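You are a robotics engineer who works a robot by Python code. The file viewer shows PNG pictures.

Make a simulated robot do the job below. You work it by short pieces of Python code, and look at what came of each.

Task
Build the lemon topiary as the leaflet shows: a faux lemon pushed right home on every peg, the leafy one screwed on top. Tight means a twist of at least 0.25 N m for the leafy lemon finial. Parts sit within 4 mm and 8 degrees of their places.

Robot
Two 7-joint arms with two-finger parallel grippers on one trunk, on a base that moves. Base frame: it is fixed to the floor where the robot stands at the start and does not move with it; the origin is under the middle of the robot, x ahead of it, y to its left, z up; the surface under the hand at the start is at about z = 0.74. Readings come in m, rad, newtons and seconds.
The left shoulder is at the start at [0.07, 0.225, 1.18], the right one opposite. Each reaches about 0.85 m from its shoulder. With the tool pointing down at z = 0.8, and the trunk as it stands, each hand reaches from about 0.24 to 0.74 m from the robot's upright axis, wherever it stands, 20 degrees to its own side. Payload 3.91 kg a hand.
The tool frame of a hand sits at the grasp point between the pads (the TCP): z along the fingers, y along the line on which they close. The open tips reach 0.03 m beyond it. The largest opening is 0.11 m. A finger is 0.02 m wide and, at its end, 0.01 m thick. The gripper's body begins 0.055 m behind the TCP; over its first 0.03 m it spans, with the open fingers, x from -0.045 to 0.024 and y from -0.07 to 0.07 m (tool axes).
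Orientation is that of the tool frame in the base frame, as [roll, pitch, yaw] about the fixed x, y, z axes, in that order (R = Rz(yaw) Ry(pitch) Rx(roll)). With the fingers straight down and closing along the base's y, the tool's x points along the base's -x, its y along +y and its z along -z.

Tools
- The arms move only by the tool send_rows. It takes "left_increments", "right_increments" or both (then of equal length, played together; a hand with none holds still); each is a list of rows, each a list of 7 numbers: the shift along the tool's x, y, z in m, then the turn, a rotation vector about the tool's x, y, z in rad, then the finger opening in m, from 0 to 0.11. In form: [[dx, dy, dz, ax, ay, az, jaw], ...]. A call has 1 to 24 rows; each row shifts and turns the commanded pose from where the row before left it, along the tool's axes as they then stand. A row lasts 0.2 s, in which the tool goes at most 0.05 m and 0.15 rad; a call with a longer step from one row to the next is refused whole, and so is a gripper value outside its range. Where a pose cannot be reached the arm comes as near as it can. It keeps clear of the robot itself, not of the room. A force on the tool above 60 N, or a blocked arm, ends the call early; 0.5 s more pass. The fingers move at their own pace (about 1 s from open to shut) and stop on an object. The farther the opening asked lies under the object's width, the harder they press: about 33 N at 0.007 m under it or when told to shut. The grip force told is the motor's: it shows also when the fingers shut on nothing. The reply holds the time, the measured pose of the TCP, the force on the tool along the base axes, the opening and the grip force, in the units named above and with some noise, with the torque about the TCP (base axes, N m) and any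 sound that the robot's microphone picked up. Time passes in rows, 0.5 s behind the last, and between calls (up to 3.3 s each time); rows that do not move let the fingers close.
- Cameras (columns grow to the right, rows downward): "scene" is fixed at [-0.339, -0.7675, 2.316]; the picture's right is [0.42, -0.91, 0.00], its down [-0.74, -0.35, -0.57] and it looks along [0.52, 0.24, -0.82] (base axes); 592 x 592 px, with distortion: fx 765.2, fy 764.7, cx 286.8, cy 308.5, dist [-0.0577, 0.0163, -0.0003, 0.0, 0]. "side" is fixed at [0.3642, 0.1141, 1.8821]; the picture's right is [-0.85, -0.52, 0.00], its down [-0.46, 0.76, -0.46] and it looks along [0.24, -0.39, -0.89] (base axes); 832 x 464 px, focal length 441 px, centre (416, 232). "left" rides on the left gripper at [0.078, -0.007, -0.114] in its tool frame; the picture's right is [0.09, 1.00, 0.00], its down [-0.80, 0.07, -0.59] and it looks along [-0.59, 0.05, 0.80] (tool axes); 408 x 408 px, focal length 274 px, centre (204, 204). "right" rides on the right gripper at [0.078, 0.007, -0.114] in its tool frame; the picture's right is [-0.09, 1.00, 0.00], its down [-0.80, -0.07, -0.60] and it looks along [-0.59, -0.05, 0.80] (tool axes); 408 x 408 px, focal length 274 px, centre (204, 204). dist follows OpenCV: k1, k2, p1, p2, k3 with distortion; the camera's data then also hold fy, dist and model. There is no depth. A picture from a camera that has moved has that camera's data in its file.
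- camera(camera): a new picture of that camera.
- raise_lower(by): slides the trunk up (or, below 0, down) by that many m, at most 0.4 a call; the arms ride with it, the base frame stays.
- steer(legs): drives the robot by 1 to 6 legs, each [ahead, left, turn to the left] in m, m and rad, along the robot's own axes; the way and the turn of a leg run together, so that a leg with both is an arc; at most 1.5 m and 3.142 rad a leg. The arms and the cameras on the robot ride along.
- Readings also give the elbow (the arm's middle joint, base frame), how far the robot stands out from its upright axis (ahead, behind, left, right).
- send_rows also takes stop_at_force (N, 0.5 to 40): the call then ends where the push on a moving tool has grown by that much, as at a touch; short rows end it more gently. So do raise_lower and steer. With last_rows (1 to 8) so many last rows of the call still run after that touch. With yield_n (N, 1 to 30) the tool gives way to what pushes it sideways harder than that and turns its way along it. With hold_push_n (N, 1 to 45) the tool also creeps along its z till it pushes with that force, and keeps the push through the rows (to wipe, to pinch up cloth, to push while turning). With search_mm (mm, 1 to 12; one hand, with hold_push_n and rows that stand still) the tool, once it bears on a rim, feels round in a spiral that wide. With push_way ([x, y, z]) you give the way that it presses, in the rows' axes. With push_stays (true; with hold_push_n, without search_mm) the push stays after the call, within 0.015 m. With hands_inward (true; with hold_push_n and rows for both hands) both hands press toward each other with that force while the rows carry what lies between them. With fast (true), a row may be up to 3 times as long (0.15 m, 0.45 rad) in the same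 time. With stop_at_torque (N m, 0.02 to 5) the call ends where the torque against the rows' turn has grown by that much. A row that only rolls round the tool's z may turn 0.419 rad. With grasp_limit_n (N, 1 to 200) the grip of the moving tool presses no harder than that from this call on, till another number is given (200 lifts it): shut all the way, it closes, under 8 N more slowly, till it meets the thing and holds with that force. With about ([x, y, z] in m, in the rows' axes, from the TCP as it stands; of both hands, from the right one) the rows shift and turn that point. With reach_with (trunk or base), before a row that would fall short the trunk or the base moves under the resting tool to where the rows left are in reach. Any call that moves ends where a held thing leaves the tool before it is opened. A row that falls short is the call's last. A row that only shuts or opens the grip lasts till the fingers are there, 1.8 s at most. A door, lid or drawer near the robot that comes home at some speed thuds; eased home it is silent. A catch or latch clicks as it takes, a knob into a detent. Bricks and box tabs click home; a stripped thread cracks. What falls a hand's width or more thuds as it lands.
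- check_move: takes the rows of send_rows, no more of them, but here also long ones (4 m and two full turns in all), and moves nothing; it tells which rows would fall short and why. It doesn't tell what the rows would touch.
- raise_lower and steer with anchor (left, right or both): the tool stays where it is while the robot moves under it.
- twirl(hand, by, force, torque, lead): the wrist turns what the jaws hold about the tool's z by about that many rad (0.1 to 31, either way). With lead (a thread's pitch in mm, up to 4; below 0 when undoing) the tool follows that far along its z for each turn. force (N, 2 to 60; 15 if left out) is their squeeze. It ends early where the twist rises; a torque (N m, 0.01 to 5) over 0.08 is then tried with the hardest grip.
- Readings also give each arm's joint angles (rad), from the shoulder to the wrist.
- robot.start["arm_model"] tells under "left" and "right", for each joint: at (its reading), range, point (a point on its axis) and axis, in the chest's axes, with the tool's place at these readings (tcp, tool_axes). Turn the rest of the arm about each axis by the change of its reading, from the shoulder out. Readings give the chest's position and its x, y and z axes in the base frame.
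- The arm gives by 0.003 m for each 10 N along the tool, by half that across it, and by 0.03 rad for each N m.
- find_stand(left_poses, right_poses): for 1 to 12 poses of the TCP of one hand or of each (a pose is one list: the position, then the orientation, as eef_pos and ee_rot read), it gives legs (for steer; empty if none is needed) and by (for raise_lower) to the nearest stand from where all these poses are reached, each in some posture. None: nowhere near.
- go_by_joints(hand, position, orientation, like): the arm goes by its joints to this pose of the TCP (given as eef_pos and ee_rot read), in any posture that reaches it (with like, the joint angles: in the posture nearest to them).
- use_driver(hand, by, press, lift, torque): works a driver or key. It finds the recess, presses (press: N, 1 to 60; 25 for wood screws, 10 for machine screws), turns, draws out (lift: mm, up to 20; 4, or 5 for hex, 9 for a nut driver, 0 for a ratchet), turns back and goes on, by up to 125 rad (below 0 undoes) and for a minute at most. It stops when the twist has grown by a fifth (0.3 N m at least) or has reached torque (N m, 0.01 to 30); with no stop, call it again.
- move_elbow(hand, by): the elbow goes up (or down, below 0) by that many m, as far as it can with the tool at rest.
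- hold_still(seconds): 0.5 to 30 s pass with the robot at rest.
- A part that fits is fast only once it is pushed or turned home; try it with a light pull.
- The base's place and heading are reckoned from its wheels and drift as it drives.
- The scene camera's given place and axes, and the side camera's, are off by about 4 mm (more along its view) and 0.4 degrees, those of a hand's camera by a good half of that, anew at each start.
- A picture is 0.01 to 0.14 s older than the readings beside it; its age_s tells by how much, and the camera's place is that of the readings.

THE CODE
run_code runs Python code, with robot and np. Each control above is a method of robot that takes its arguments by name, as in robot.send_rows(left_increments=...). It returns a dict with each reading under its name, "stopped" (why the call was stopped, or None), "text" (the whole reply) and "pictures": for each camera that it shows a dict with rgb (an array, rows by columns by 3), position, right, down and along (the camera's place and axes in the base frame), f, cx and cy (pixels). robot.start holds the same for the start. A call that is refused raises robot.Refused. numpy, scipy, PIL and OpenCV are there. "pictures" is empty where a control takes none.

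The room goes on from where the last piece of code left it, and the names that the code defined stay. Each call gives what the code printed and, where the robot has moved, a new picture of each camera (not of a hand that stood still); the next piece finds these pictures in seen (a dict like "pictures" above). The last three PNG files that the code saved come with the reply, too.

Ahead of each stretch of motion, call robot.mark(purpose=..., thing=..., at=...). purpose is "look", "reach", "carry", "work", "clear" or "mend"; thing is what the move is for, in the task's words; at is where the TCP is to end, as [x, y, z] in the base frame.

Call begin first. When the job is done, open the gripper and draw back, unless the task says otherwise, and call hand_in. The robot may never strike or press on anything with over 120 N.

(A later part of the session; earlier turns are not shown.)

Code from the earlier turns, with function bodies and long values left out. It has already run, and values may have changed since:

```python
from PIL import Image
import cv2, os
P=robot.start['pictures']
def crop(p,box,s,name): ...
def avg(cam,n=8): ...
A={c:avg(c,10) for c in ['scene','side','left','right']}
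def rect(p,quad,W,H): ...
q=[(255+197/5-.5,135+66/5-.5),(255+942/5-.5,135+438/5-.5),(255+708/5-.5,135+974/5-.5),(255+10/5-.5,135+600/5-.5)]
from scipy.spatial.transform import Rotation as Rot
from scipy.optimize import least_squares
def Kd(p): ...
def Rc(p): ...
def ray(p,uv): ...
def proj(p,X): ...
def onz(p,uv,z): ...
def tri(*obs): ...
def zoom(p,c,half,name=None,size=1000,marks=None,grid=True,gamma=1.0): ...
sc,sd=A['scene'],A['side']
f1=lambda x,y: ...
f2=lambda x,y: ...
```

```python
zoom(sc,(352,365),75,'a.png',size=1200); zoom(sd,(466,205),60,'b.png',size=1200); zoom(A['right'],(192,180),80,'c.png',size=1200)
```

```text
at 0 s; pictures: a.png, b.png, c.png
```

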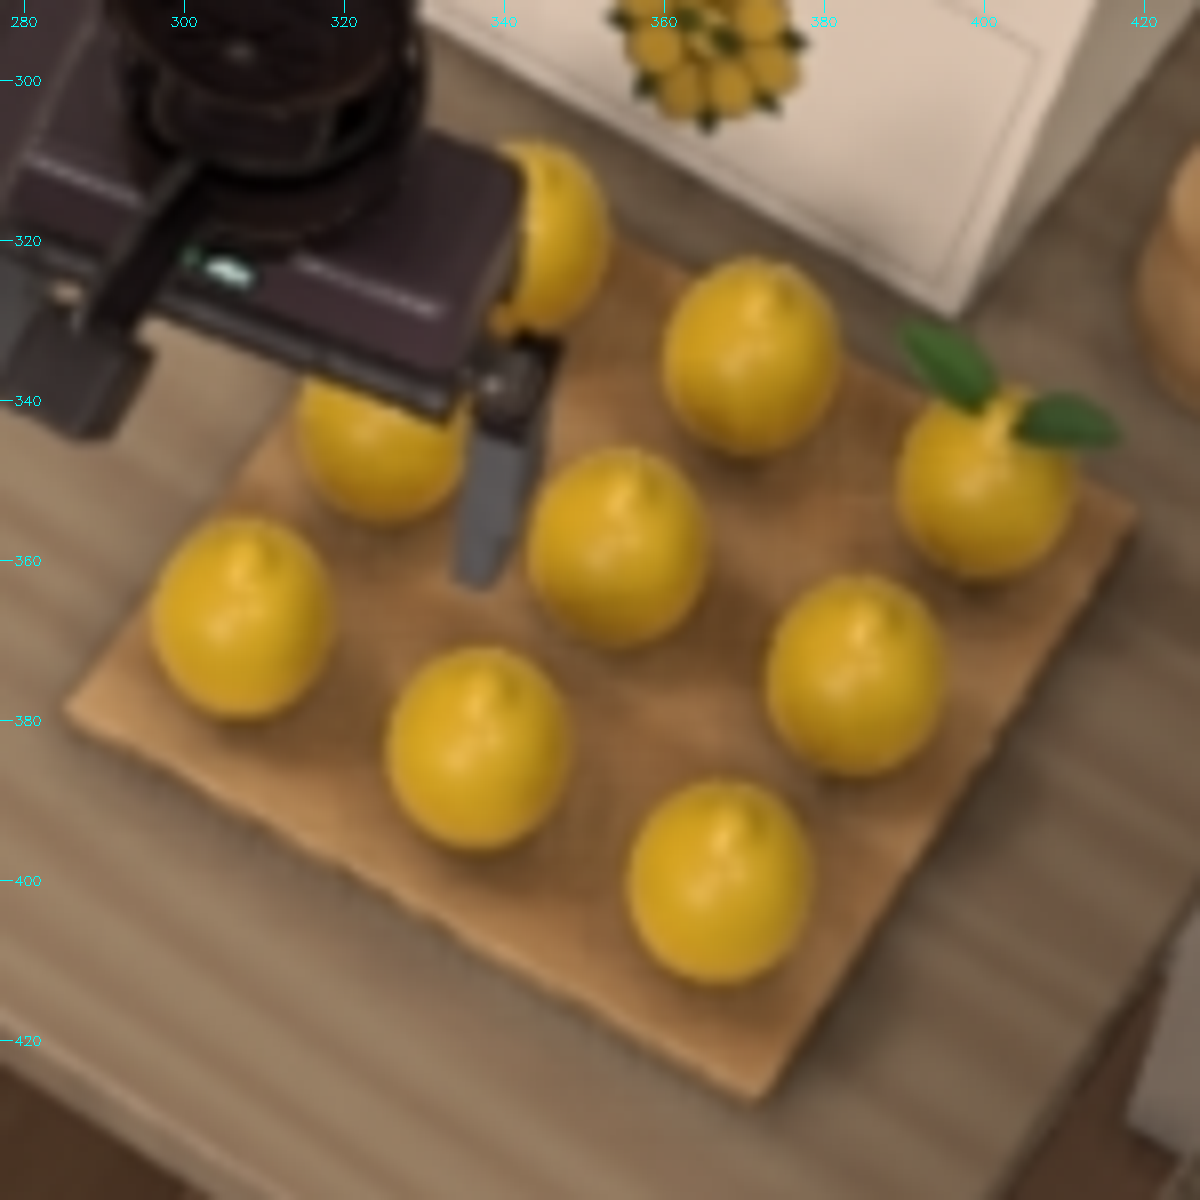

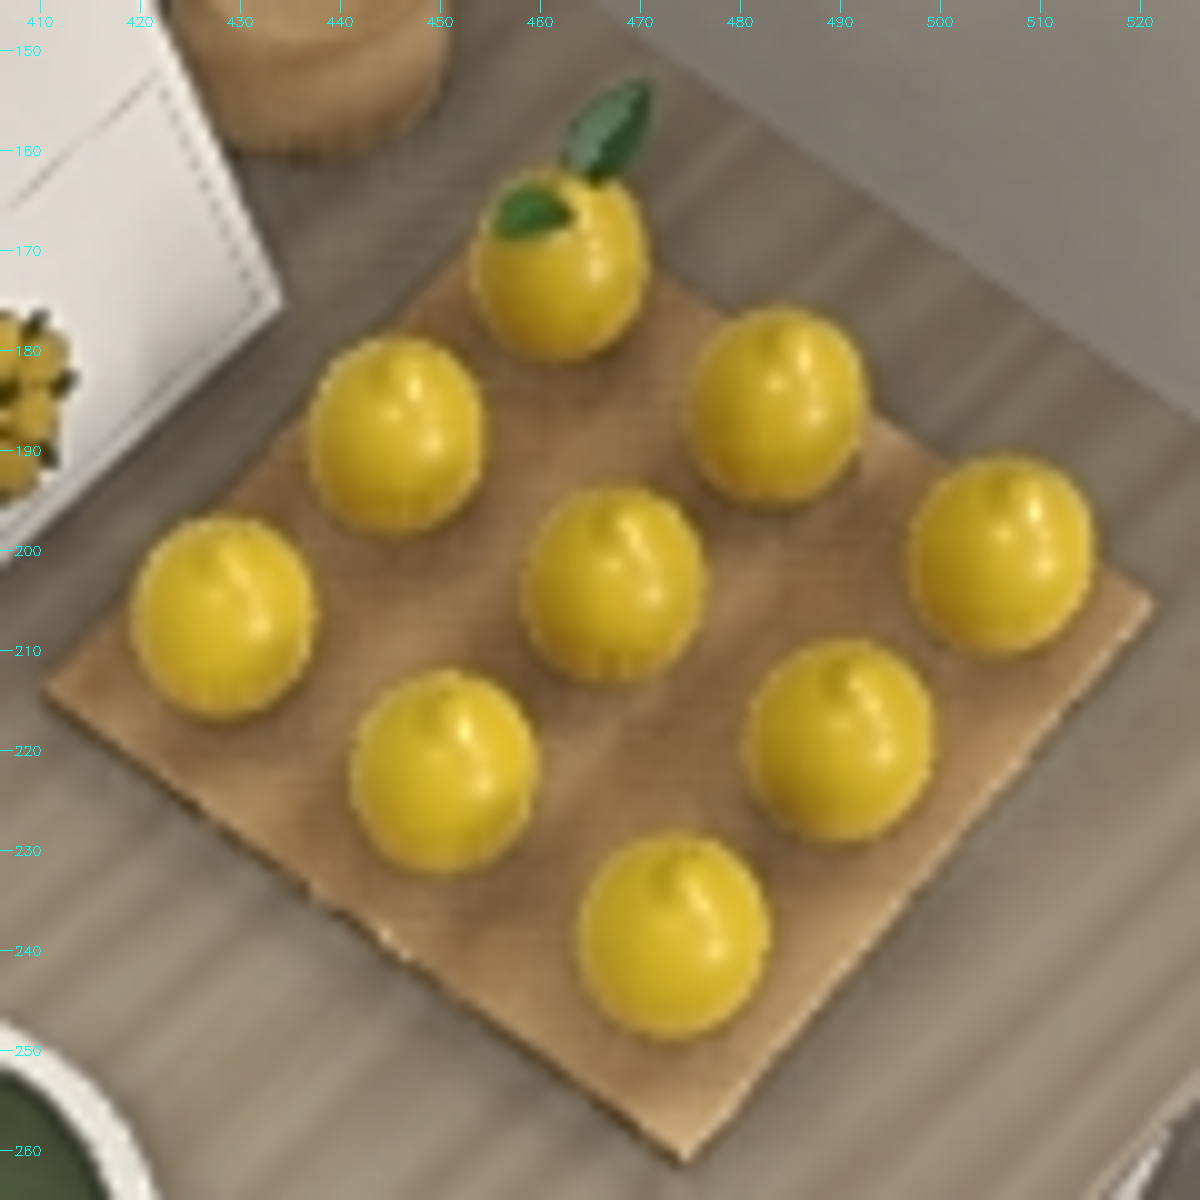

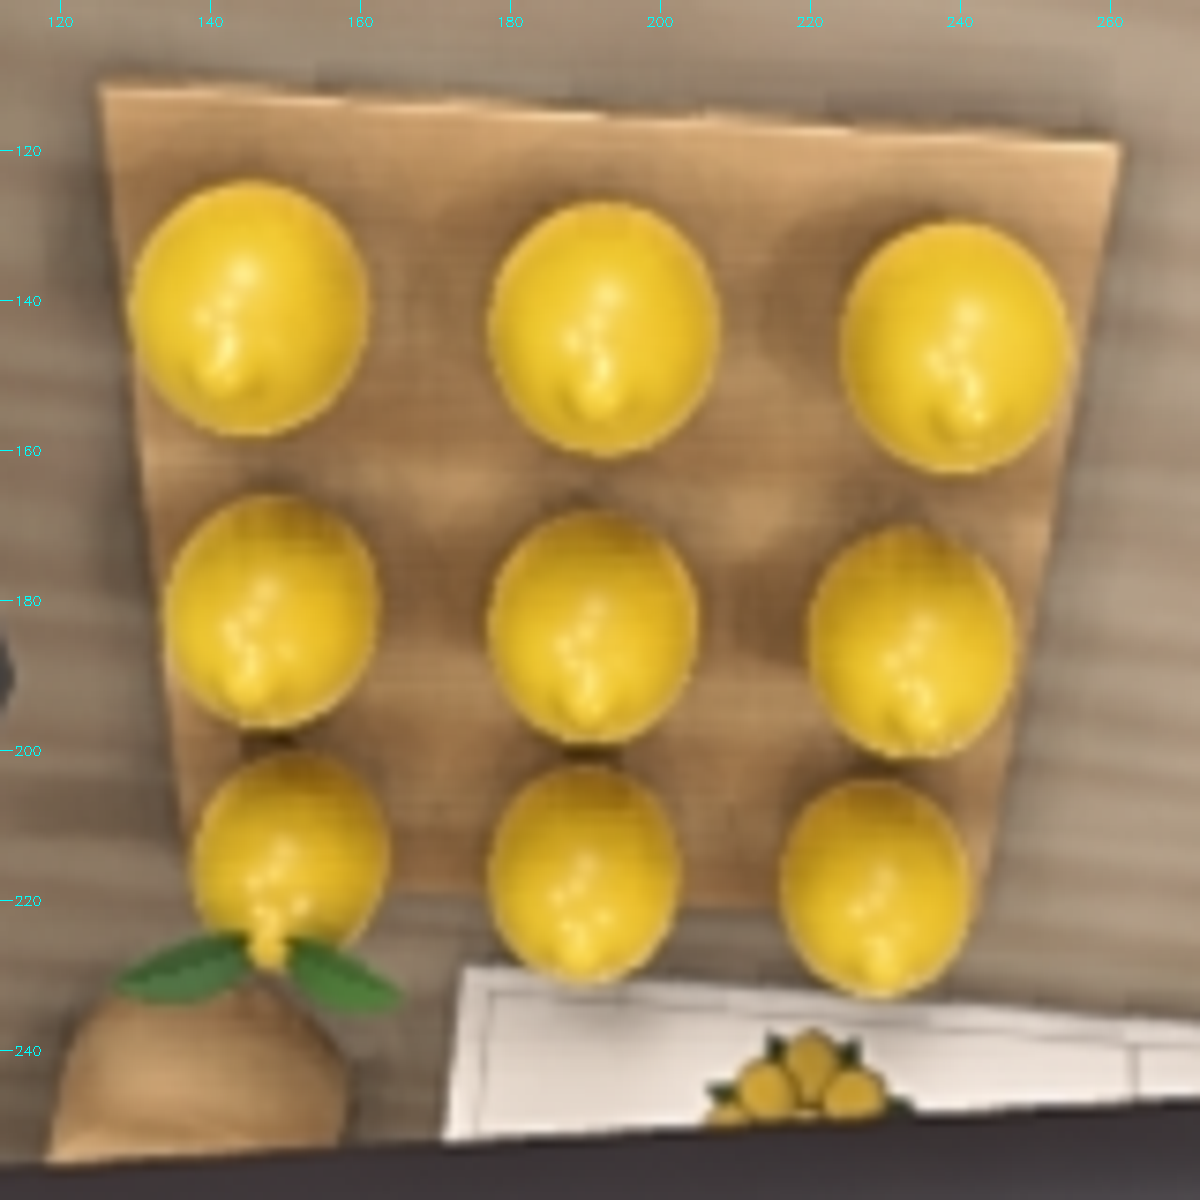

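```python
rt,lf=A['right'],A['left']
zs=lambda x,y:(277+x/8,290+y/8); zd=lambda x,y:(406+x/10,145+y/10); zr=lambda x,y:(112+x/7.5,100+y/7.5); zl=lambda x,y:(158+x/8.3333,145+y/8.3333)
OBS=[]  # (name, picture, camera name, uv)
def add(n,p,c,uv,w=1.): OBS.append((n,p,c,np.array(uv,float),w))
for n,uv in dict(L00=(243,618),L01=(478,749),L02=(720,881),L11=(618,548),L12=(857,676),L21=(751,357),Bnl=(63,708),Bnr=(757,1100),Lf=(955,316)).items(): add(n,sc,'scene',zs(*uv))
for n,uv in dict(L00=(675,936),L01=(840,741),L02=(1001,556),L10=(445,772),L11=(614,585),L12=(778,407),L20=(224,617),L21=(398,436),Bnl=(686,1162),Bnr=(1155,600),Lf=(284,303)).items(): add(n,sd,'side',zd(*uv))
for n,uv in dict(L02=(250,308),L01=(604,329),L00=(956,347),L12=(272,611),L11=(593,628),L10=(912,643),L21=(585,875),L20=(876,888),Bnr=(100,86),Bnl=(1121,143),Lf=(464,968)).items(): add(n,rt,'right',zr(*uv))
add('bigtop',sc,'scene',f1(368,482));add('bigtop',sd,'side',f2(647,692));add('bigtop',lf,'left',zl(531,609))
add('smalltop',sc,'scene',f1(228,145));add('smalltop',sd,'side',f2(205,824))
add('stemtip',sc,'scene',(455.5,264.2));add('stemtip',sd,'side',(440.6,90.0))
for nm,p,f,L in [('scene',sc,f1,[(318,748),(492,718),(602,603),(588,470),(458,395),(285,415),(218,662)]),('side',sd,f2,[(597,536),(740,528),(845,626),(846,783),(739,908),(581,914),(476,802),(485,648)]),('left',lf,zl,[(474,66),(815,153),(940,410),(818,652),(168,226),(102,492)])]:
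    for uv in L:
        X=onz(p,f(*uv),0.74); a=np.degrees(np.arctan2(X[1]-.045,X[0]-.6)); k=int(round((a-8)/45))%8
        print(nm,X,round(a),k); add('tip%d'%k,p,nm,f(*uv),.7)
for nm,p,f,L in [('scene',sc,f1,[(75,258),(264,375),(428,213)]),('side',sd,f2,[(263,665),(416,830),(229,1024),(75,849)])]:
    for uv in L:
        X=onz(p,f(*uv),0.74); a=np.degrees(np.arctan2(X[1]-.2,X[0]-.74)); k=int(round((a-30)/90))%4
        print(nm,X,round(a),k); add('stip%d'%k,p,nm,f(*uv),.7)
add('Ltl',sc,'scene',(255+197/5,135+66/5),.6);add('Ltl',sd,'side',(265+38/5,80+525/5),.6)
add('Ltr',sc,'scene',(255+942/5,135+438/5),.6);add('Ltr',sd,'side',(265+655/5,80+42/5),.6)
CAMS=['scene','side','left','right']
CAL={c:np.zeros(6) for c in CAMS}
def cal(p,c,d=None):
    d=CAL[c] if d is None else d
    R=Rc(p).T; R2=R@Rot.from_rotvec(d[3:]).as_matrix(); q=dict(p)
    q['position']=np.array(p['position'])+R@d[:3]; q['right'],q['down'],q['along']=R2.T; return q
def fproj(p,X):
    c=Rc(p)@(X-p['position']); x=c[:2]/c[2]; d=p.get('dist')
    if d is not None:
        r2=x@x; x=x*(1+d[0]*r2+d[1]*r2*r2)+np.array([2*d[2]*x[0]*x[1],d[2]*(r2+2*x[1]**2)])
    return np.array([p['f']*x[0]+p['cx'],p.get('fy',p['f'])*x[1]+p['cy']])
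KNOWN={}
def bundle(show=True):
    names=sorted({o[0] for o in OBS if o[0] in KNOWN or sum(q[0]==o[0] for q in OBS)>1})
    X0=[KNOWN[n][0] if n in KNOWN else tri(*[(o[1],o[3]) for o in OBS if o[0]==n])[0] for n in names]
    ob=[o for o in OBS if o[0] in names]
    def res(x):
        d={c:x[6*i:6*i+6] for i,c in enumerate(CAMS)}; X=x[24:].reshape(-1,3); r=[]; ch={}
        for n,p,c,uv,w in ob:
            if id(p) not in ch: ch[id(p)]=cal(p,c,d[c])
            r+=list((fproj(ch[id(p)],X[names.index(n)])-uv)*w/.35)
        for c in CAMS:
            k=1 if c in('scene','side') else .55
            r+=list(d[c]/(k*np.array([.003,.003,.006,.005,.005,.005])))
        for n in names:
            if n in KNOWN: r+=list((X[names.index(n)]-KNOWN[n][0])/KNOWN[n][1])
        return np.array(r)
    s=least_squares(res,np.r_[np.zeros(24),np.ravel(X0)],x_scale=.001,loss='soft_l1',f_scale=2)
    for i,c in enumerate(CAMS): CAL[c]=s.x[6*i:6*i+6]
    PT=dict(zip(names,s.x[24:].reshape(-1,3))); r=res(s.x)[:2*len(ob)].reshape(-1,2)*.35
    if show:
        print(CAL); print('rms',r.std())
        for n in names: print(n,PT[n],[(o[2],np.round(r[i],1).tolist()) for i,o in enumerate(ob) if o[0]==n and np.abs(r[i]).max()>.6])
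    return PT
PT=bundle()
```

```text
scene [0.5009 0.0263 0.74  ] -169 4
scene [ 0.5454 -0.0322  0.74  ] -125 5
scene [ 0.6179 -0.0445  0.74  ] -79 6
scene [ 0.6787 -0.0034  0.74  ] -32 7
scene [0.6912 0.0697 0.74  ] 15 0
scene [0.6488 0.1334 0.74  ] 61 1
scene [0.5211 0.0882 0.74  ] 151 3
side [ 0.6895 -0.0129  0.74  ] -33 7
side [ 0.6285 -0.055   0.74  ] -74 6
side [ 0.5544 -0.0415  0.74  ] -118 5
side [0.5122 0.022  0.74  ] -165 4
side [0.5248 0.0969 0.74  ] 145 3
side [0.5882 0.1386 0.74  ] 97 2
side [0.6628 0.1241 0.74  ] 52 1
side [0.7043 0.0627 0.74  ] 10 0
left [0.5092 0.0262 0.74  ] -168 4
left [0.5232 0.1018 0.74  ] 143 3
left [0.587  0.1443 0.74  ] 97 2
left [0.6625 0.1307 0.74  ] 54 1
left [ 0.5533 -0.0367  0.74  ] -120 5
left [ 0.6276 -0.0502  0.74  ] -74 6
scene [0.6868 0.2685 0.74  ] 128 1
scene [0.6644 0.1539 0.74  ] -149 2
scene [0.7782 0.1366 0.74  ] -59 3
side [0.795  0.1278 0.74  ] -53 3
side [0.6799 0.1498 0.74  ] -140 2
side [0.7013 0.2638 0.74  ] 121 1
side [0.8164 0.2431 0.74  ] 29 0
{'scene': array([ 0.0007, -0.0006, -0.0058,  0.0034,  0.003 ,  0.0057]), 'side': array([-0.0006,  0.002 ,  0.0004, -0.0003,  0.001 , -0.0033]), 'left': array([-0.0016,  0.0016, -0.0001, -0.0024, -0.0014, -0.0009]), 'right': array([ 0.0009, -0.0019,  0.0002,  0.0021,  0.0023, -0.001 ])}
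rms 0.35170411938683555
Bnl [ 0.4763 -0.3857  0.7509] []
Bnr [ 0.4423 -0.6182  0.7522] []
L00 [ 0.5075 -0.4285  0.7862] []
L01 [ 0.4965 -0.5079  0.7851] []
L02 [ 0.4846 -0.5869  0.7857] []
L10 [ 0.5869 -0.44    0.7864] []
L11 [ 0.5756 -0.5194  0.7859] []
L12 [ 0.5636 -0.5984  0.7861] []
L20 [ 0.6664 -0.4516  0.7855] []
L21 [ 0.6539 -0.5306  0.7866] []
Lf [ 0.7181 -0.5768  0.7488] []
Ltl [ 0.9466 -0.1949  1.0076] []
Ltr [ 0.8656 -0.6053  1.0077] []
bigtop [0.6028 0.044  0.8088] []
smalltop [0.7406 0.1974 0.8111] []
stemtip [ 0.7637 -0.6669  1.0035] []
stip1 [0.6946 0.2634 0.7508] []
stip2 [0.6745 0.1509 0.7468] []
stip3 [0.786  0.1296 0.7518] []
tip0 [0.6982 0.0646 0.7501] []
tip1 [0.6552 0.1254 0.7536] []
tip2 [0.5831 0.1391 0.7509] []
tip3 [0.5223 0.0974 0.7481] [('scene', [-3.9, 0.3])]
tip4 [0.5087 0.0236 0.7475] []
tip5 [ 0.5494 -0.0383  0.7531] []
tip6 [ 0.6222 -0.0513  0.753 ] []
tip7 [ 0.6829 -0.01    0.7532] []
at 0 s; pictures: none, as the robot has not moved
```

```python
zoom(sd,(394,275),36,'a.png'); zoom(sc,(245,290),40,'b.png'); zoom(rt,(360,205),48,'c.png')
```

```text
at 0 s; pictures: a.png, b.png, c.png
```

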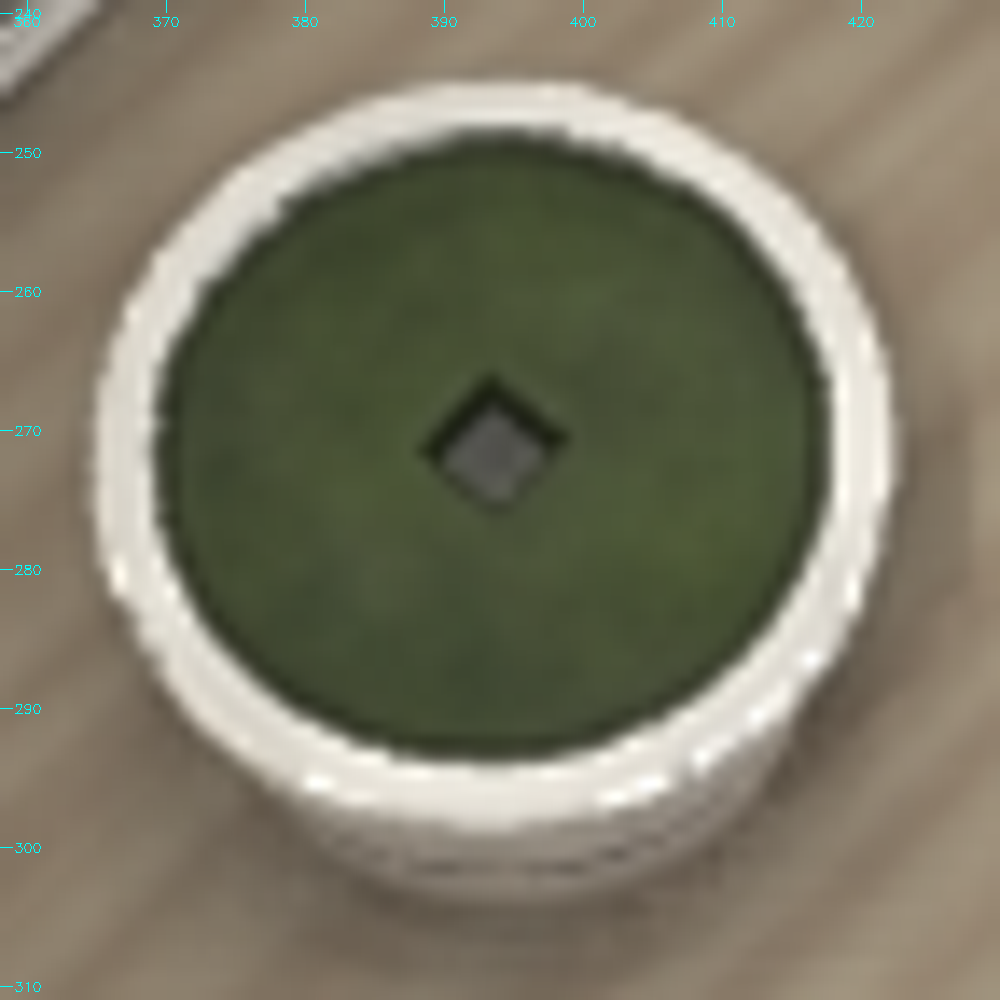

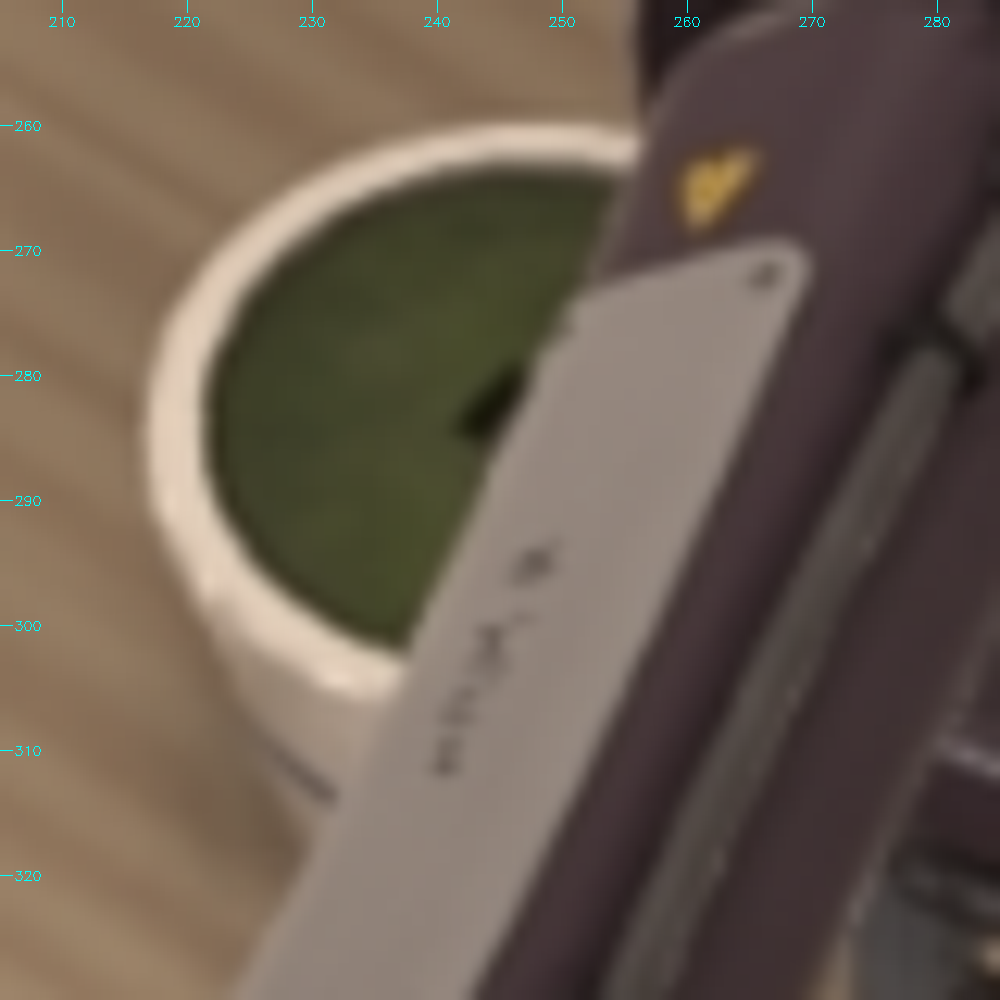

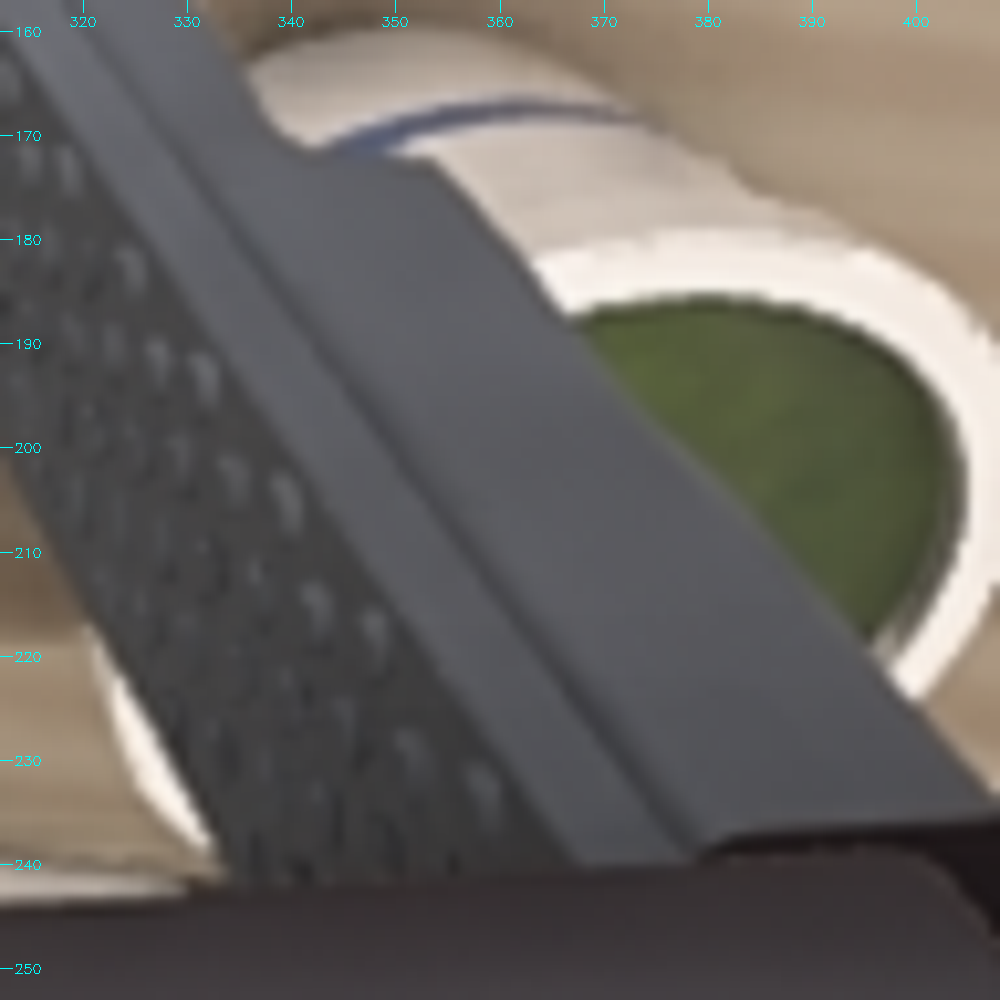

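```python
SC,SD,RT,LF=cal(sc,'scene'),cal(sd,'side'),cal(rt,'right'),cal(lf,'left')
a=lambda x,y:(358+x/13.889,239+y/13.889); b=lambda x,y:(205+x/12.5,250+y/12.5); c=lambda x,y:(312+x/10.417,157+y/10.417)
# inner rim circle fit
pts=[(SD,a(*u)) for u in [(153,460),(833,440),(490,765),(495,128),(250,685),(740,675),(728,200),(265,225)]]+[(SC,b(*u)) for u in [(203,410),(520,163),(400,660),(260,270),(255,565),(390,187)]]+[(RT,c(*u)) for u in [(700,294),(968,490),(575,318),(890,355),(930,612)]]
s=least_squares(lambda x:[np.linalg.norm(onz(p,u,x[2])[:2]-x[:2])-x[3] for p,u in pts],[.6,-.25,.83,.06]); print(s.x,s.fun*1000)
for z in (0.82,0.83,0.84):
    C=np.array([onz(SD,a(*u),z) for u in [(490,371),(570,438),(497,518),(419,451)]]); print(z,C.mean(0),[ (round(np.linalg.norm(C[i]-C[i-1])*1000,1),round(np.degrees(np.arctan2(*(C[i]-C[i-1])[1::-1])),1)) for i in range(4)])
print('corner',tri((SD,a(490,371)),(SC,b(535,355))),tri((SD,a(497,518)),(SC,b(455,433))))
print('socket floor', [ (z,onz(SD,a(495,457),z)) for z in (.82,.81,.80,.79)])
# stem
g=lambda x,y:(390+x/10,255+y/10); h=lambda x,y:(395+x/11.111,80+y/11.111)
print('holder top',tri((SC,g(503,622)),(SD,h(470,655))))
print('collar top',tri((SC,g(545,485)),(SD,h(480,513))))
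print('square top',tri((SC,g(640,135)),(SD,h(503,148))))
print('tip',tri((SC,g(655,90)),(SD,h(505,108))))
for p,f,u,v,z in [(SC,g,(447,612),(560,635),.79),(SD,h,(422,655),(520,655),.79),(SD,h,(445,400),(531,400),.87),(SC,g,(525,350),(622,372),.88),(SD,h,(322,655),(614,655),.79)]:
    print(np.linalg.norm(onz(p,f(*u),z)-onz(p,f(*v),z)))
# crowns
for nm,p,f,L,z in [('big',LF,zl,[(503,572),(577,588),(553,647),(484,630)],.809),('big',SD,f2,[(645,668),(672,690),(649,715),(622,693)],.809),('small',SD,f2,[(207,799),(231,822),(204,849),(181,826)],.811),('small',SC,f1,[(232,124),(254,148),(225,165),(202,143)],.811)]:
    C=np.array([onz(p,f(*u),z) for u in L]); print(nm,C.mean(0),[ (round(np.linalg.norm(C[i]-C[i-1])*1000,1),round(np.degrees(np.arctan2(*(C[i]-C[i-1])[1::-1])),1)) for i in range(4)])
print('big dia',np.linalg.norm(onz(LF,zl(425,595),.805)-onz(LF,zl(636,600),.805)))
zoom(sd,(346,372),42,'a.png');zoom(sd,(262,398),42,'b.png');zoom(sc,(130,220),36,'c.png')
```

```text
[ 0.6285 -0.2136  0.8471  0.0618] [ 0.3878 -0.6889  0.2231  0.3582  1.8166  1.5954  1.4678 -0.9896 -0.6234 -0.9562  1.1562  0.232  -0.021  -0.6149 -0.4342  0.2053 -1.8542 -1.6649  0.4049]
0.82 [ 0.6352 -0.2211  0.82  ] [(np.float64(20.6), np.float64(-97.1)), (np.float64(20.3), np.float64(170.0)), (np.float64(20.7), np.float64(81.8)), (np.float64(19.9), np.float64(-10.4))]
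0.83 [ 0.6326 -0.2179  0.83  ] [(np.float64(20.4), np.float64(-97.1)), (np.float64(20.1), np.float64(170.0)), (np.float64(20.5), np.float64(81.8)), (np.float64(19.7), np.float64(-10.4))]
0.84 [ 0.6301 -0.2147  0.84  ] [(np.float64(20.2), np.float64(-97.1)), (np.float64(19.9), np.float64(170.0)), (np.float64(20.3), np.float64(81.8)), (np.float64(19.5), np.float64(-10.4))]
corner (array([ 0.6308, -0.2175,  0.8652]), [1.2, 1.2]) (array([ 0.6216, -0.2025,  0.8416]), [0.2, 0.2])
socket floor [(0.82, array([ 0.6337, -0.219 ,  0.82  ])), (0.81, array([ 0.6362, -0.2222,  0.81  ])), (0.8, array([ 0.6387, -0.2253,  0.8   ])), (0.79, array([ 0.6413, -0.2285,  0.79  ]))]
holder top (array([ 0.763 , -0.6672,  0.7989]), [0.0, 0.0])
collar top (array([ 0.7632, -0.6679,  0.8567]), [0.4, 0.4])
square top (array([ 0.7632, -0.6668,  0.9901]), [0.7, 0.7])
tip (array([ 0.764 , -0.6668,  1.004 ]), [0.2, 0.2])
0.027672761573500834
0.027498588364139074
0.02305026201019328
0.023002692044518564
0.08193426451157841
big [0.6027 0.0438 0.809 ] [(np.float64(16.1), np.float64(172.3)), (np.float64(16.2), np.float64(79.7)), (np.float64(16.8), np.float64(-9.9)), (np.float64(15.6), np.float64(-102.7))]
big [0.6032 0.0433 0.809 ] [(np.float64(15.2), np.float64(-99.5)), (np.float64(16.9), np.float64(174.6)), (np.float64(15.2), np.float64(80.2)), (np.float64(16.8), np.float64(-5.1))]
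small [0.7407 0.1971 0.811 ] [(np.float64(15.4), np.float64(-98.8)), (np.float64(16.1), np.float64(173.1)), (np.float64(15.6), np.float64(79.6)), (np.float64(15.7), np.float64(-7.7))]
small [0.7403 0.1974 0.811 ] [(np.float64(16.6), np.float64(-21.8)), (np.float64(18.5), np.float64(-116.6)), (np.float64(15.5), np.float64(155.6)), (np.float64(17.8), np.float64(66.8))]
big dia 0.04486613389116383
at 0 s; pictures: a.png, b.png, c.png
```

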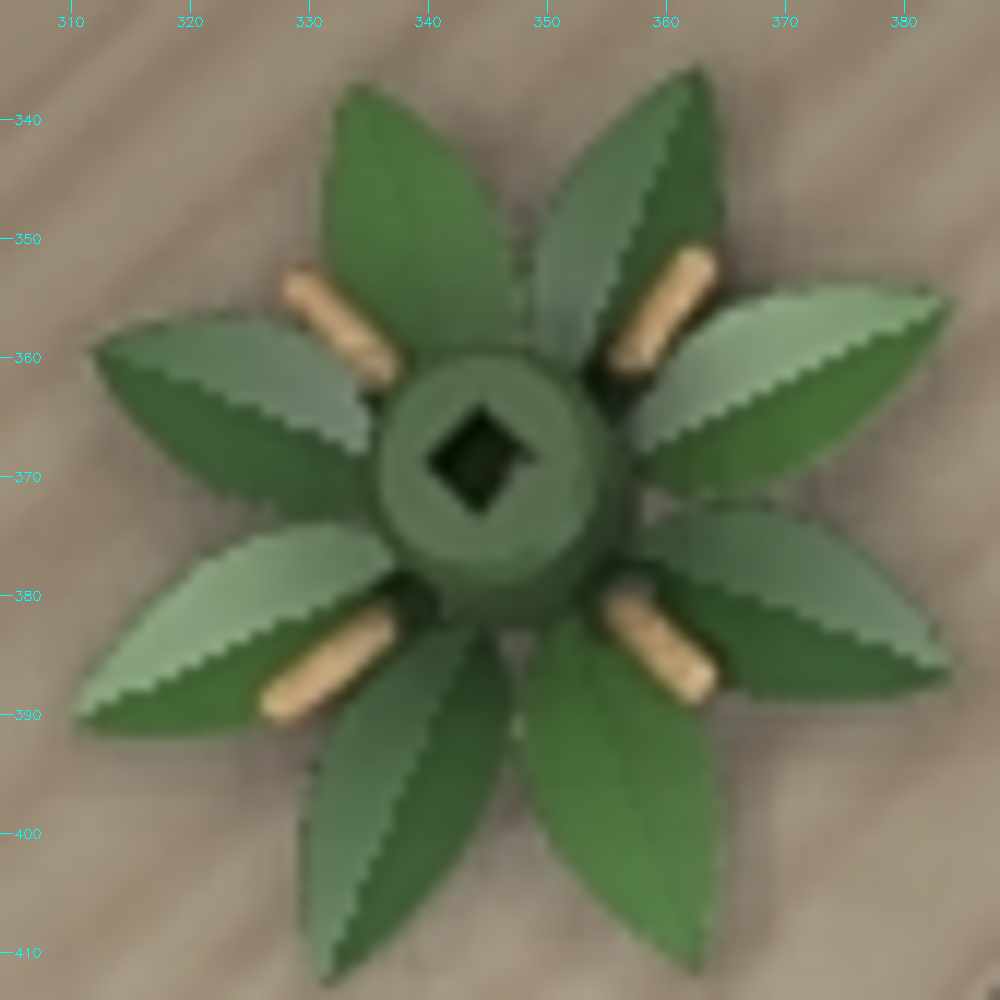

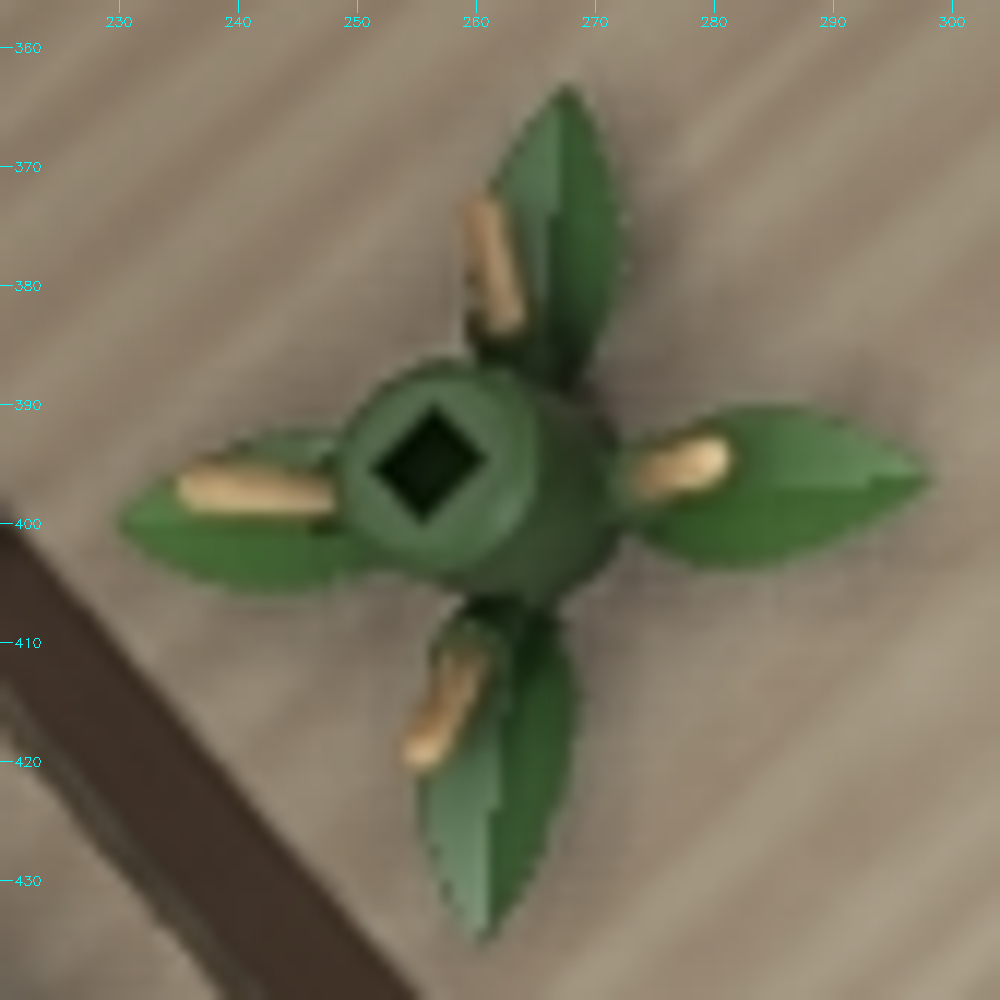

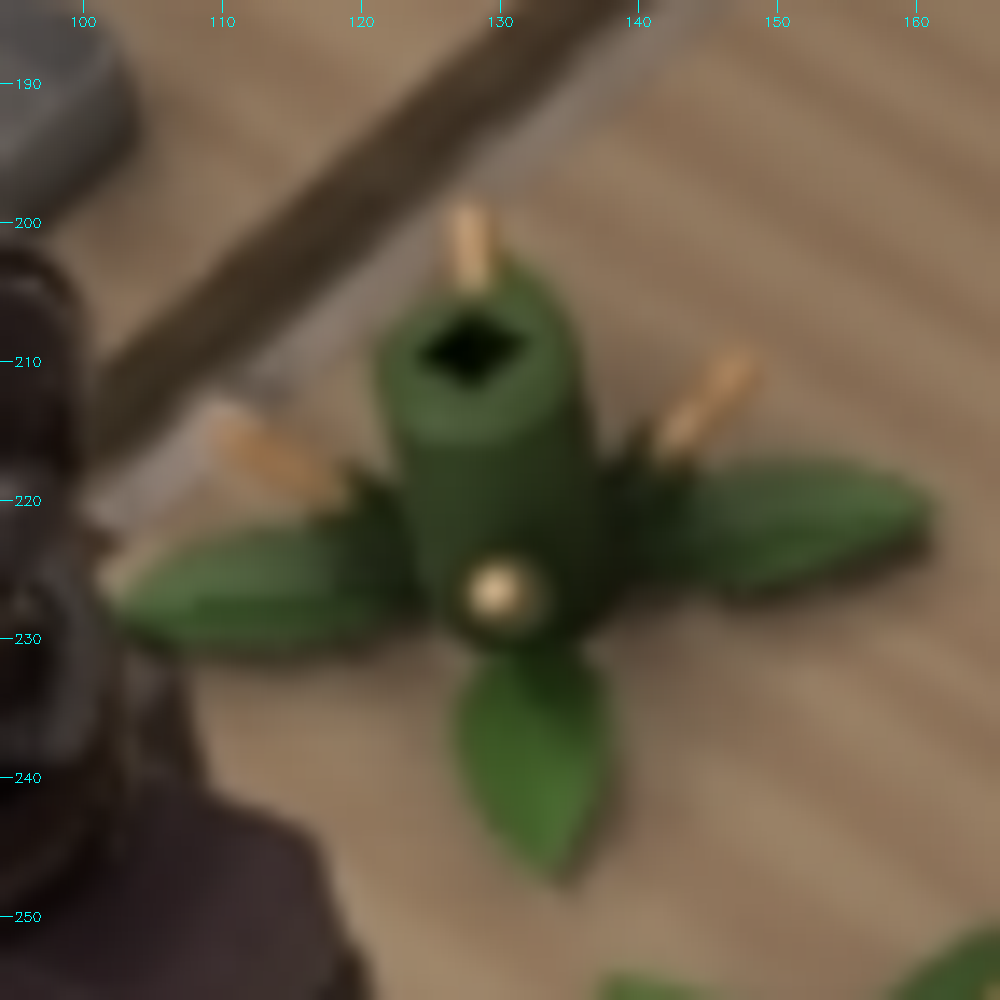

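```python
sa=lambda x,y:(304+x/11.905,330+y/11.905); sb=lambda x,y:(220+x/11.905,356+y/11.905); cc=lambda x,y:(94+x/13.889,184+y/13.889)
def pol(X,c): d=X-c; return np.round([np.hypot(d[0],d[1])*1000,np.degrees(np.arctan2(d[1],d[0])),(X[2]-.74)*1000],1)
cb=np.array([.6028,.044,0]); cs=np.array([.7406,.1974,0])
big={'+x':dict(tip=[(SD,sa(297,285)),(SC,f1(460,428))],root=[(SD,sa(385,370)),(SC,f1(435,480))]),
 '-y':dict(tip=[(SD,sa(700,262)),(SC,f1(478,574)),(LF,zl(265,495))],root=[(SD,sa(628,360)),(SC,f1(438,573)),(LF,zl(378,473))]),
 '-x':dict(tip=[(SD,sa(700,685)),(SC,f1(285,602)),(LF,zl(612,333))],root=[(SD,sa(620,605)),(SC,f1(328,590)),(LF,zl(568,388))]),
 '+y':dict(tip=[(SD,sa(277,705)),(SC,f1(277,457)),(LF,zl(770,603))],root=[(SD,sa(385,622)),(SC,f1(310,495)),(LF,zl(672,542))])}
for k,v in big.items():
    for kk,o in v.items():
        X,e=tri(*o); print('big',k,kk,pol(X,cb),e)
sm={'a':dict(tip=[(SD,sb(482,208)),(SC,cc(745,368))],root=[(SD,sb(505,325)),(SC,cc(668,447))]),
 'b':dict(tip=[(SD,sb(712,457)),(SC,cc(492,592))],root=[(SD,sb(640,483)),(SC,cc(508,597))]),
 'c':dict(tip=[(SD,sb(422,755)),(SC,cc(225,435))],root=[(SD,sb(468,660)),(SC,cc(335,495))]),
 'd':dict(tip=[(SD,sb(190,487)),(SC,cc(468,215))])}
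for k,v in sm.items():
    for kk,o in v.items():
        X,e=tri(*o); print('small',k,kk,pol(X,cs),e)
print('small dia',np.linalg.norm(onz(SD,sb(340,470),.807)-onz(SD,sb(540,465),.807)))
print('peg dia',np.linalg.norm(onz(SD,sb(260,472),.78)-onz(SD,sb(258,513),.78)))
```

```text
big +x tip [57.3 -9.6 47. ] [1.0, 1.0]
big +x root [ 35.8 -10.7  33.1] [0.2, 0.2]
big -y tip [  58.1 -101.    49.6] [0.3, 0.4, 0.4]
big -y root [  34.3 -102.1   33.5] [1.3, 1.1, 0.6]
big -x tip [ 58.  169.4  47.6] [0.6, 0.4, 0.4]
big -x root [ 33.2 169.4  31. ] [0.4, 1.4, 1.0]
big +y tip [58.8 77.4 42.9] [0.5, 1.3, 1.4]
big +y root [34.6 84.3 38.1] [1.5, 1.5, 0.6]
small a tip [ 49.9 -55.6  56.1] [0.0, 0.0]
small a root [ 31.2 -55.9  36.4] [0.9, 0.9]
small b tip [  50.8 -146.2   58.1] [0.7, 0.7]
small b root [  29.6 -147.4   32.6] [0.4, 0.4]
small c tip [ 50.6 123.5  55. ] [0.0, 0.0]
small c root [ 32.5 124.4  35.5] [0.5, 0.5]
small d tip [50.8 35.2 55.7] [0.8, 0.8]
small dia 0.03845679257758792
peg dia 0.0076951418286130184
at 0 s; pictures: none, as the robot has not moved
```

```python
AM=robot.start['arm_model']
def rodr(a,t):
    K=np.array([[0,-a[2],a[1]],[a[2],0,-a[0]],[-a[1],a[0],0]]); return np.eye(3)+np.sin(t)*K+(1-np.cos(t))*K@K
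MD={}
for h in AM:
    m=AM[h]; ax=np.array(m['axis']); ax/=np.linalg.norm(ax,axis=1)[:,None]
    MD[h]=dict(q0=np.array(m['at']),lo=np.array(m['range'])[:,0],hi=np.array(m['range'])[:,1],pt=np.array(m['point']),ax=ax,tcp=np.array(m['tcp']),R=Rot.from_matrix(np.array(m['tool_axes']).T).as_matrix())
def fk(h,q):
    m=MD[h]; R=np.eye(3); t=np.zeros(3); pts=[];axs=[]
    for i in range(7):
        pts.append(R@m['pt'][i]+t); axs.append(R@m['ax'][i])
        Ri=rodr(m['ax'][i],q[i]-m['q0'][i]); t=t+R@(m['pt'][i]-Ri@m['pt'][i]); R=R@Ri
    return R@m['tcp']+t,R@m['R'],np.array(pts),np.array(axs)
def rv(R):
    return cv2.Rodrigues(R)[0][:,0]
def ik(h,p,R,q,ch,it=60,cen=0.15):
    m=MD[h]; cp,cR=ch; p=cR.T@(p-cp); R=cR.T@R; q=np.array(q,float); mid=(m['lo']+m['hi'])/2; hr=(m['hi']-m['lo'])/2
    for k in range(it):
        t,Rt,pts,axs=fk(h,q); e=np.r_[p-t,.3*rv(R@Rt.T)]
        J=np.vstack([np.cross(axs,t-pts).T,.3*axs.T]); u=(q-mid)/hr
        W=np.diag(1/(1+ 20*u**8)); Ji=W@J.T@np.linalg.inv(J@W@J.T+1e-4*np.eye(6))
        dq=Ji@e; z=-cen*u**5*(k<it-10); dq+=z-Ji@(J@z)
        n=np.abs(dq).max(); 
        if n>.4: dq*=.4/n
        q=np.clip(q+dq,m['lo'],m['hi'])
        if n<1e-3: break
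    t,Rt,pts,axs=fk(h,q); err=np.linalg.norm(np.r_[p-t,.3*rv(R@Rt.T)])
    return q,err,np.minimum(q-m['lo'],m['hi']-q).min(),pts@cR.T+cp
def chest(x,y,yaw,z=1.18): return np.array([x,y,z]),Rot.from_euler('z',yaw).as_matrix()
def sph(az,pol): az,pol=np.radians([az,pol]); return np.array([np.sin(pol)*np.cos(az),np.sin(pol)*np.sin(az),np.cos(pol)])
def Rz(d): return Rot.from_euler('z',d,degrees=True).as_matrix()
def Ry(d): return Rot.from_euler('y',d,degrees=True).as_matrix()
def Rx(d): return Rot.from_euler('x',d,degrees=True).as_matrix()
DOWN=np.diag([-1.,1,-1])
def T(yaw,tilt=0):  # tool heading 'yaw', fingers tilted forward by 'tilt' from straight down; camera behind/below
    return Rz(yaw)@Ry(-tilt)@DOWN
print(T(0,45))
rng=np.random.default_rng(0)
def best(h,p,R,ch,n=6):
    m=MD[h]; out=[]
    for k in range(n):
        q0=m['q0'] if k==0 else rng.uniform(m['lo']*.7+m['hi']*.3,m['lo']*.3+m['hi']*.7)
        q,e,mg,pts=ik(h,np.array(p),R,q0,ch)
        if e<.002: out.append((round(mg,2),np.round(q,2).tolist(),np.round(pts[3],2).tolist()))
    return sorted(out)[::-1]
ch=chest(.14,-.22,np.radians(-8))
for nm,h,p,R in [('stem','right',(.763,-.667,.965),T(-15)),('pot','right',(.628,-.213,1.08),T(-10)),('lem','right',(.5,-.43,.79),T(-10)),('lem35','right',(.5,-.43,.79),T(-10,35)),
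  ('big','left',(.603,.044,.8),T(-55,45)),('big','left',(.603,.044,.8),T(35,45)),('bigon','left',(.628,-.213,1.12),T(-55,45)),('small','left',(.74,.197,.8),T(-10)),('hold','left',(.62,-.2,.87),T(-55,90)),('holdup','left',(.62,-.2,.87),T(-55,90)@Rz(180))]:
    print(nm,best(h,p,R,ch)[:2])
```

```text
[[-0.7071  0.      0.7071]
 [ 0.      1.      0.    ]
 [-0.7071  0.     -0.7071]]
stem [(np.float64(0.22), [1.37, 0.29, 0.17, 0.26, -1.01, -1.7, 0.81], [0.44, -0.58, 1.14])]
pot [(np.float64(0.14), [2.56, -0.24, -2.42, 1.44, -0.45, 1.06, -2.78], [0.36, -0.39, 1.41])]
lem []
lem35 [(np.float64(0.28), [-0.36, 0.42, -0.57, 2.24, 0.7, -1.15, 0.03], [0.08, -0.55, 0.91]), (np.float64(0.28), [-0.4, 0.32, -0.53, 2.23, 0.75, -1.12, -0.12], [0.07, -0.52, 0.91])]
big [(np.float64(0.58), [0.7, 1.58, -1.4, 1.93, -0.24, 0.21, 1.02], [0.29, 0.29, 1.17]), (np.float64(0.56), [-0.47, 1.0, 0.24, 1.88, -0.91, 0.03, 0.66], [0.22, 0.26, 1.03])]
big [(np.float64(0.38), [0.1, 1.11, -0.87, 2.14, 0.32, -1.43, 1.53], [0.3, 0.25, 1.03]), (np.float64(0.37), [0.07, 1.12, -0.8, 2.14, 0.08, -1.43, 1.72], [0.3, 0.25, 1.04])]
bigon [(np.float64(0.36), [1.93, 0.98, -1.51, 2.15, -1.04, 0.04, 2.05], [0.44, 0.21, 1.25]), (np.float64(0.31), [-0.63, 2.26, 0.95, 2.19, -0.65, 0.16, 2.19], [0.4, 0.2, 1.34])]
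small [(np.float64(0.26), [1.49, 0.89, -1.93, 0.89, -1.21, 0.22, 1.58], [0.47, 0.19, 1.16]), (np.float64(0.25), [0.54, 0.28, 0.53, 1.15, -0.32, -1.76, -0.3], [0.41, 0.06, 0.94])]
hold [(np.float64(0.61), [0.32, 1.01, -1.18, 1.9, 0.4, 0.22, 0.79], [0.33, 0.23, 1.01]), (np.float64(0.61), [0.31, 1.0, -1.17, 1.9, 0.39, 0.22, 0.79], [0.33, 0.23, 1.01])]
holdup [(np.float64(0.63), [0.69, 1.03, -1.65, 1.89, 0.63, 0.17, -2.22], [0.38, 0.23, 1.05]), (np.float64(0.63), [0.69, 1.03, -1.66, 1.89, 0.63, 0.17, -2.22], [0.38, 0.23, 1.05])]
at 0 s; pictures: none, as the robot has not moved
```

```python
zoom(sc,(95,250),60,'a.png',gamma=.6);zoom(sd,(575,150),70,'b.png',gamma=.6);zoom(sc,(310,310),60,'c.png',gamma=.6)
for n,uv in [('front right corner',(372,478)),('front left',(50,268)),('back right',(494,297))]: print(n,onz(SC,uv,.74))
print('leg',onz(SC,(343,558),0),'counter corner',onz(SC,(407,472),.9),onz(SC,(540,265),.9),onz(SD,(424,57),.9), 'cabinet foot',onz(SC,(385,578),0.0))
print('base',onz(SC,(183,545),.3),onz(SC,(110,470),.3),onz(SC,(183,545),.2))
```

```text
front right corner [ 0.3339 -0.6621  0.74  ]
front left [0.5256 0.3208 0.74  ]
back right [ 0.9238 -0.7692  0.74  ]
leg [ 0.3719 -0.6259  0.    ] counter corner [ 0.3063 -0.7315  0.9   ] [ 0.9338 -0.8435  0.9   ] [ 0.9242 -0.852   0.9   ] cabinet foot [ 0.3685 -0.7633  0.    ]
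base [ 0.1328 -0.2439  0.3   ] [0.2332 0.0479 0.3   ] [ 0.1563 -0.2179  0.2   ]
at 0 s; pictures: a.png, b.png, c.png
```

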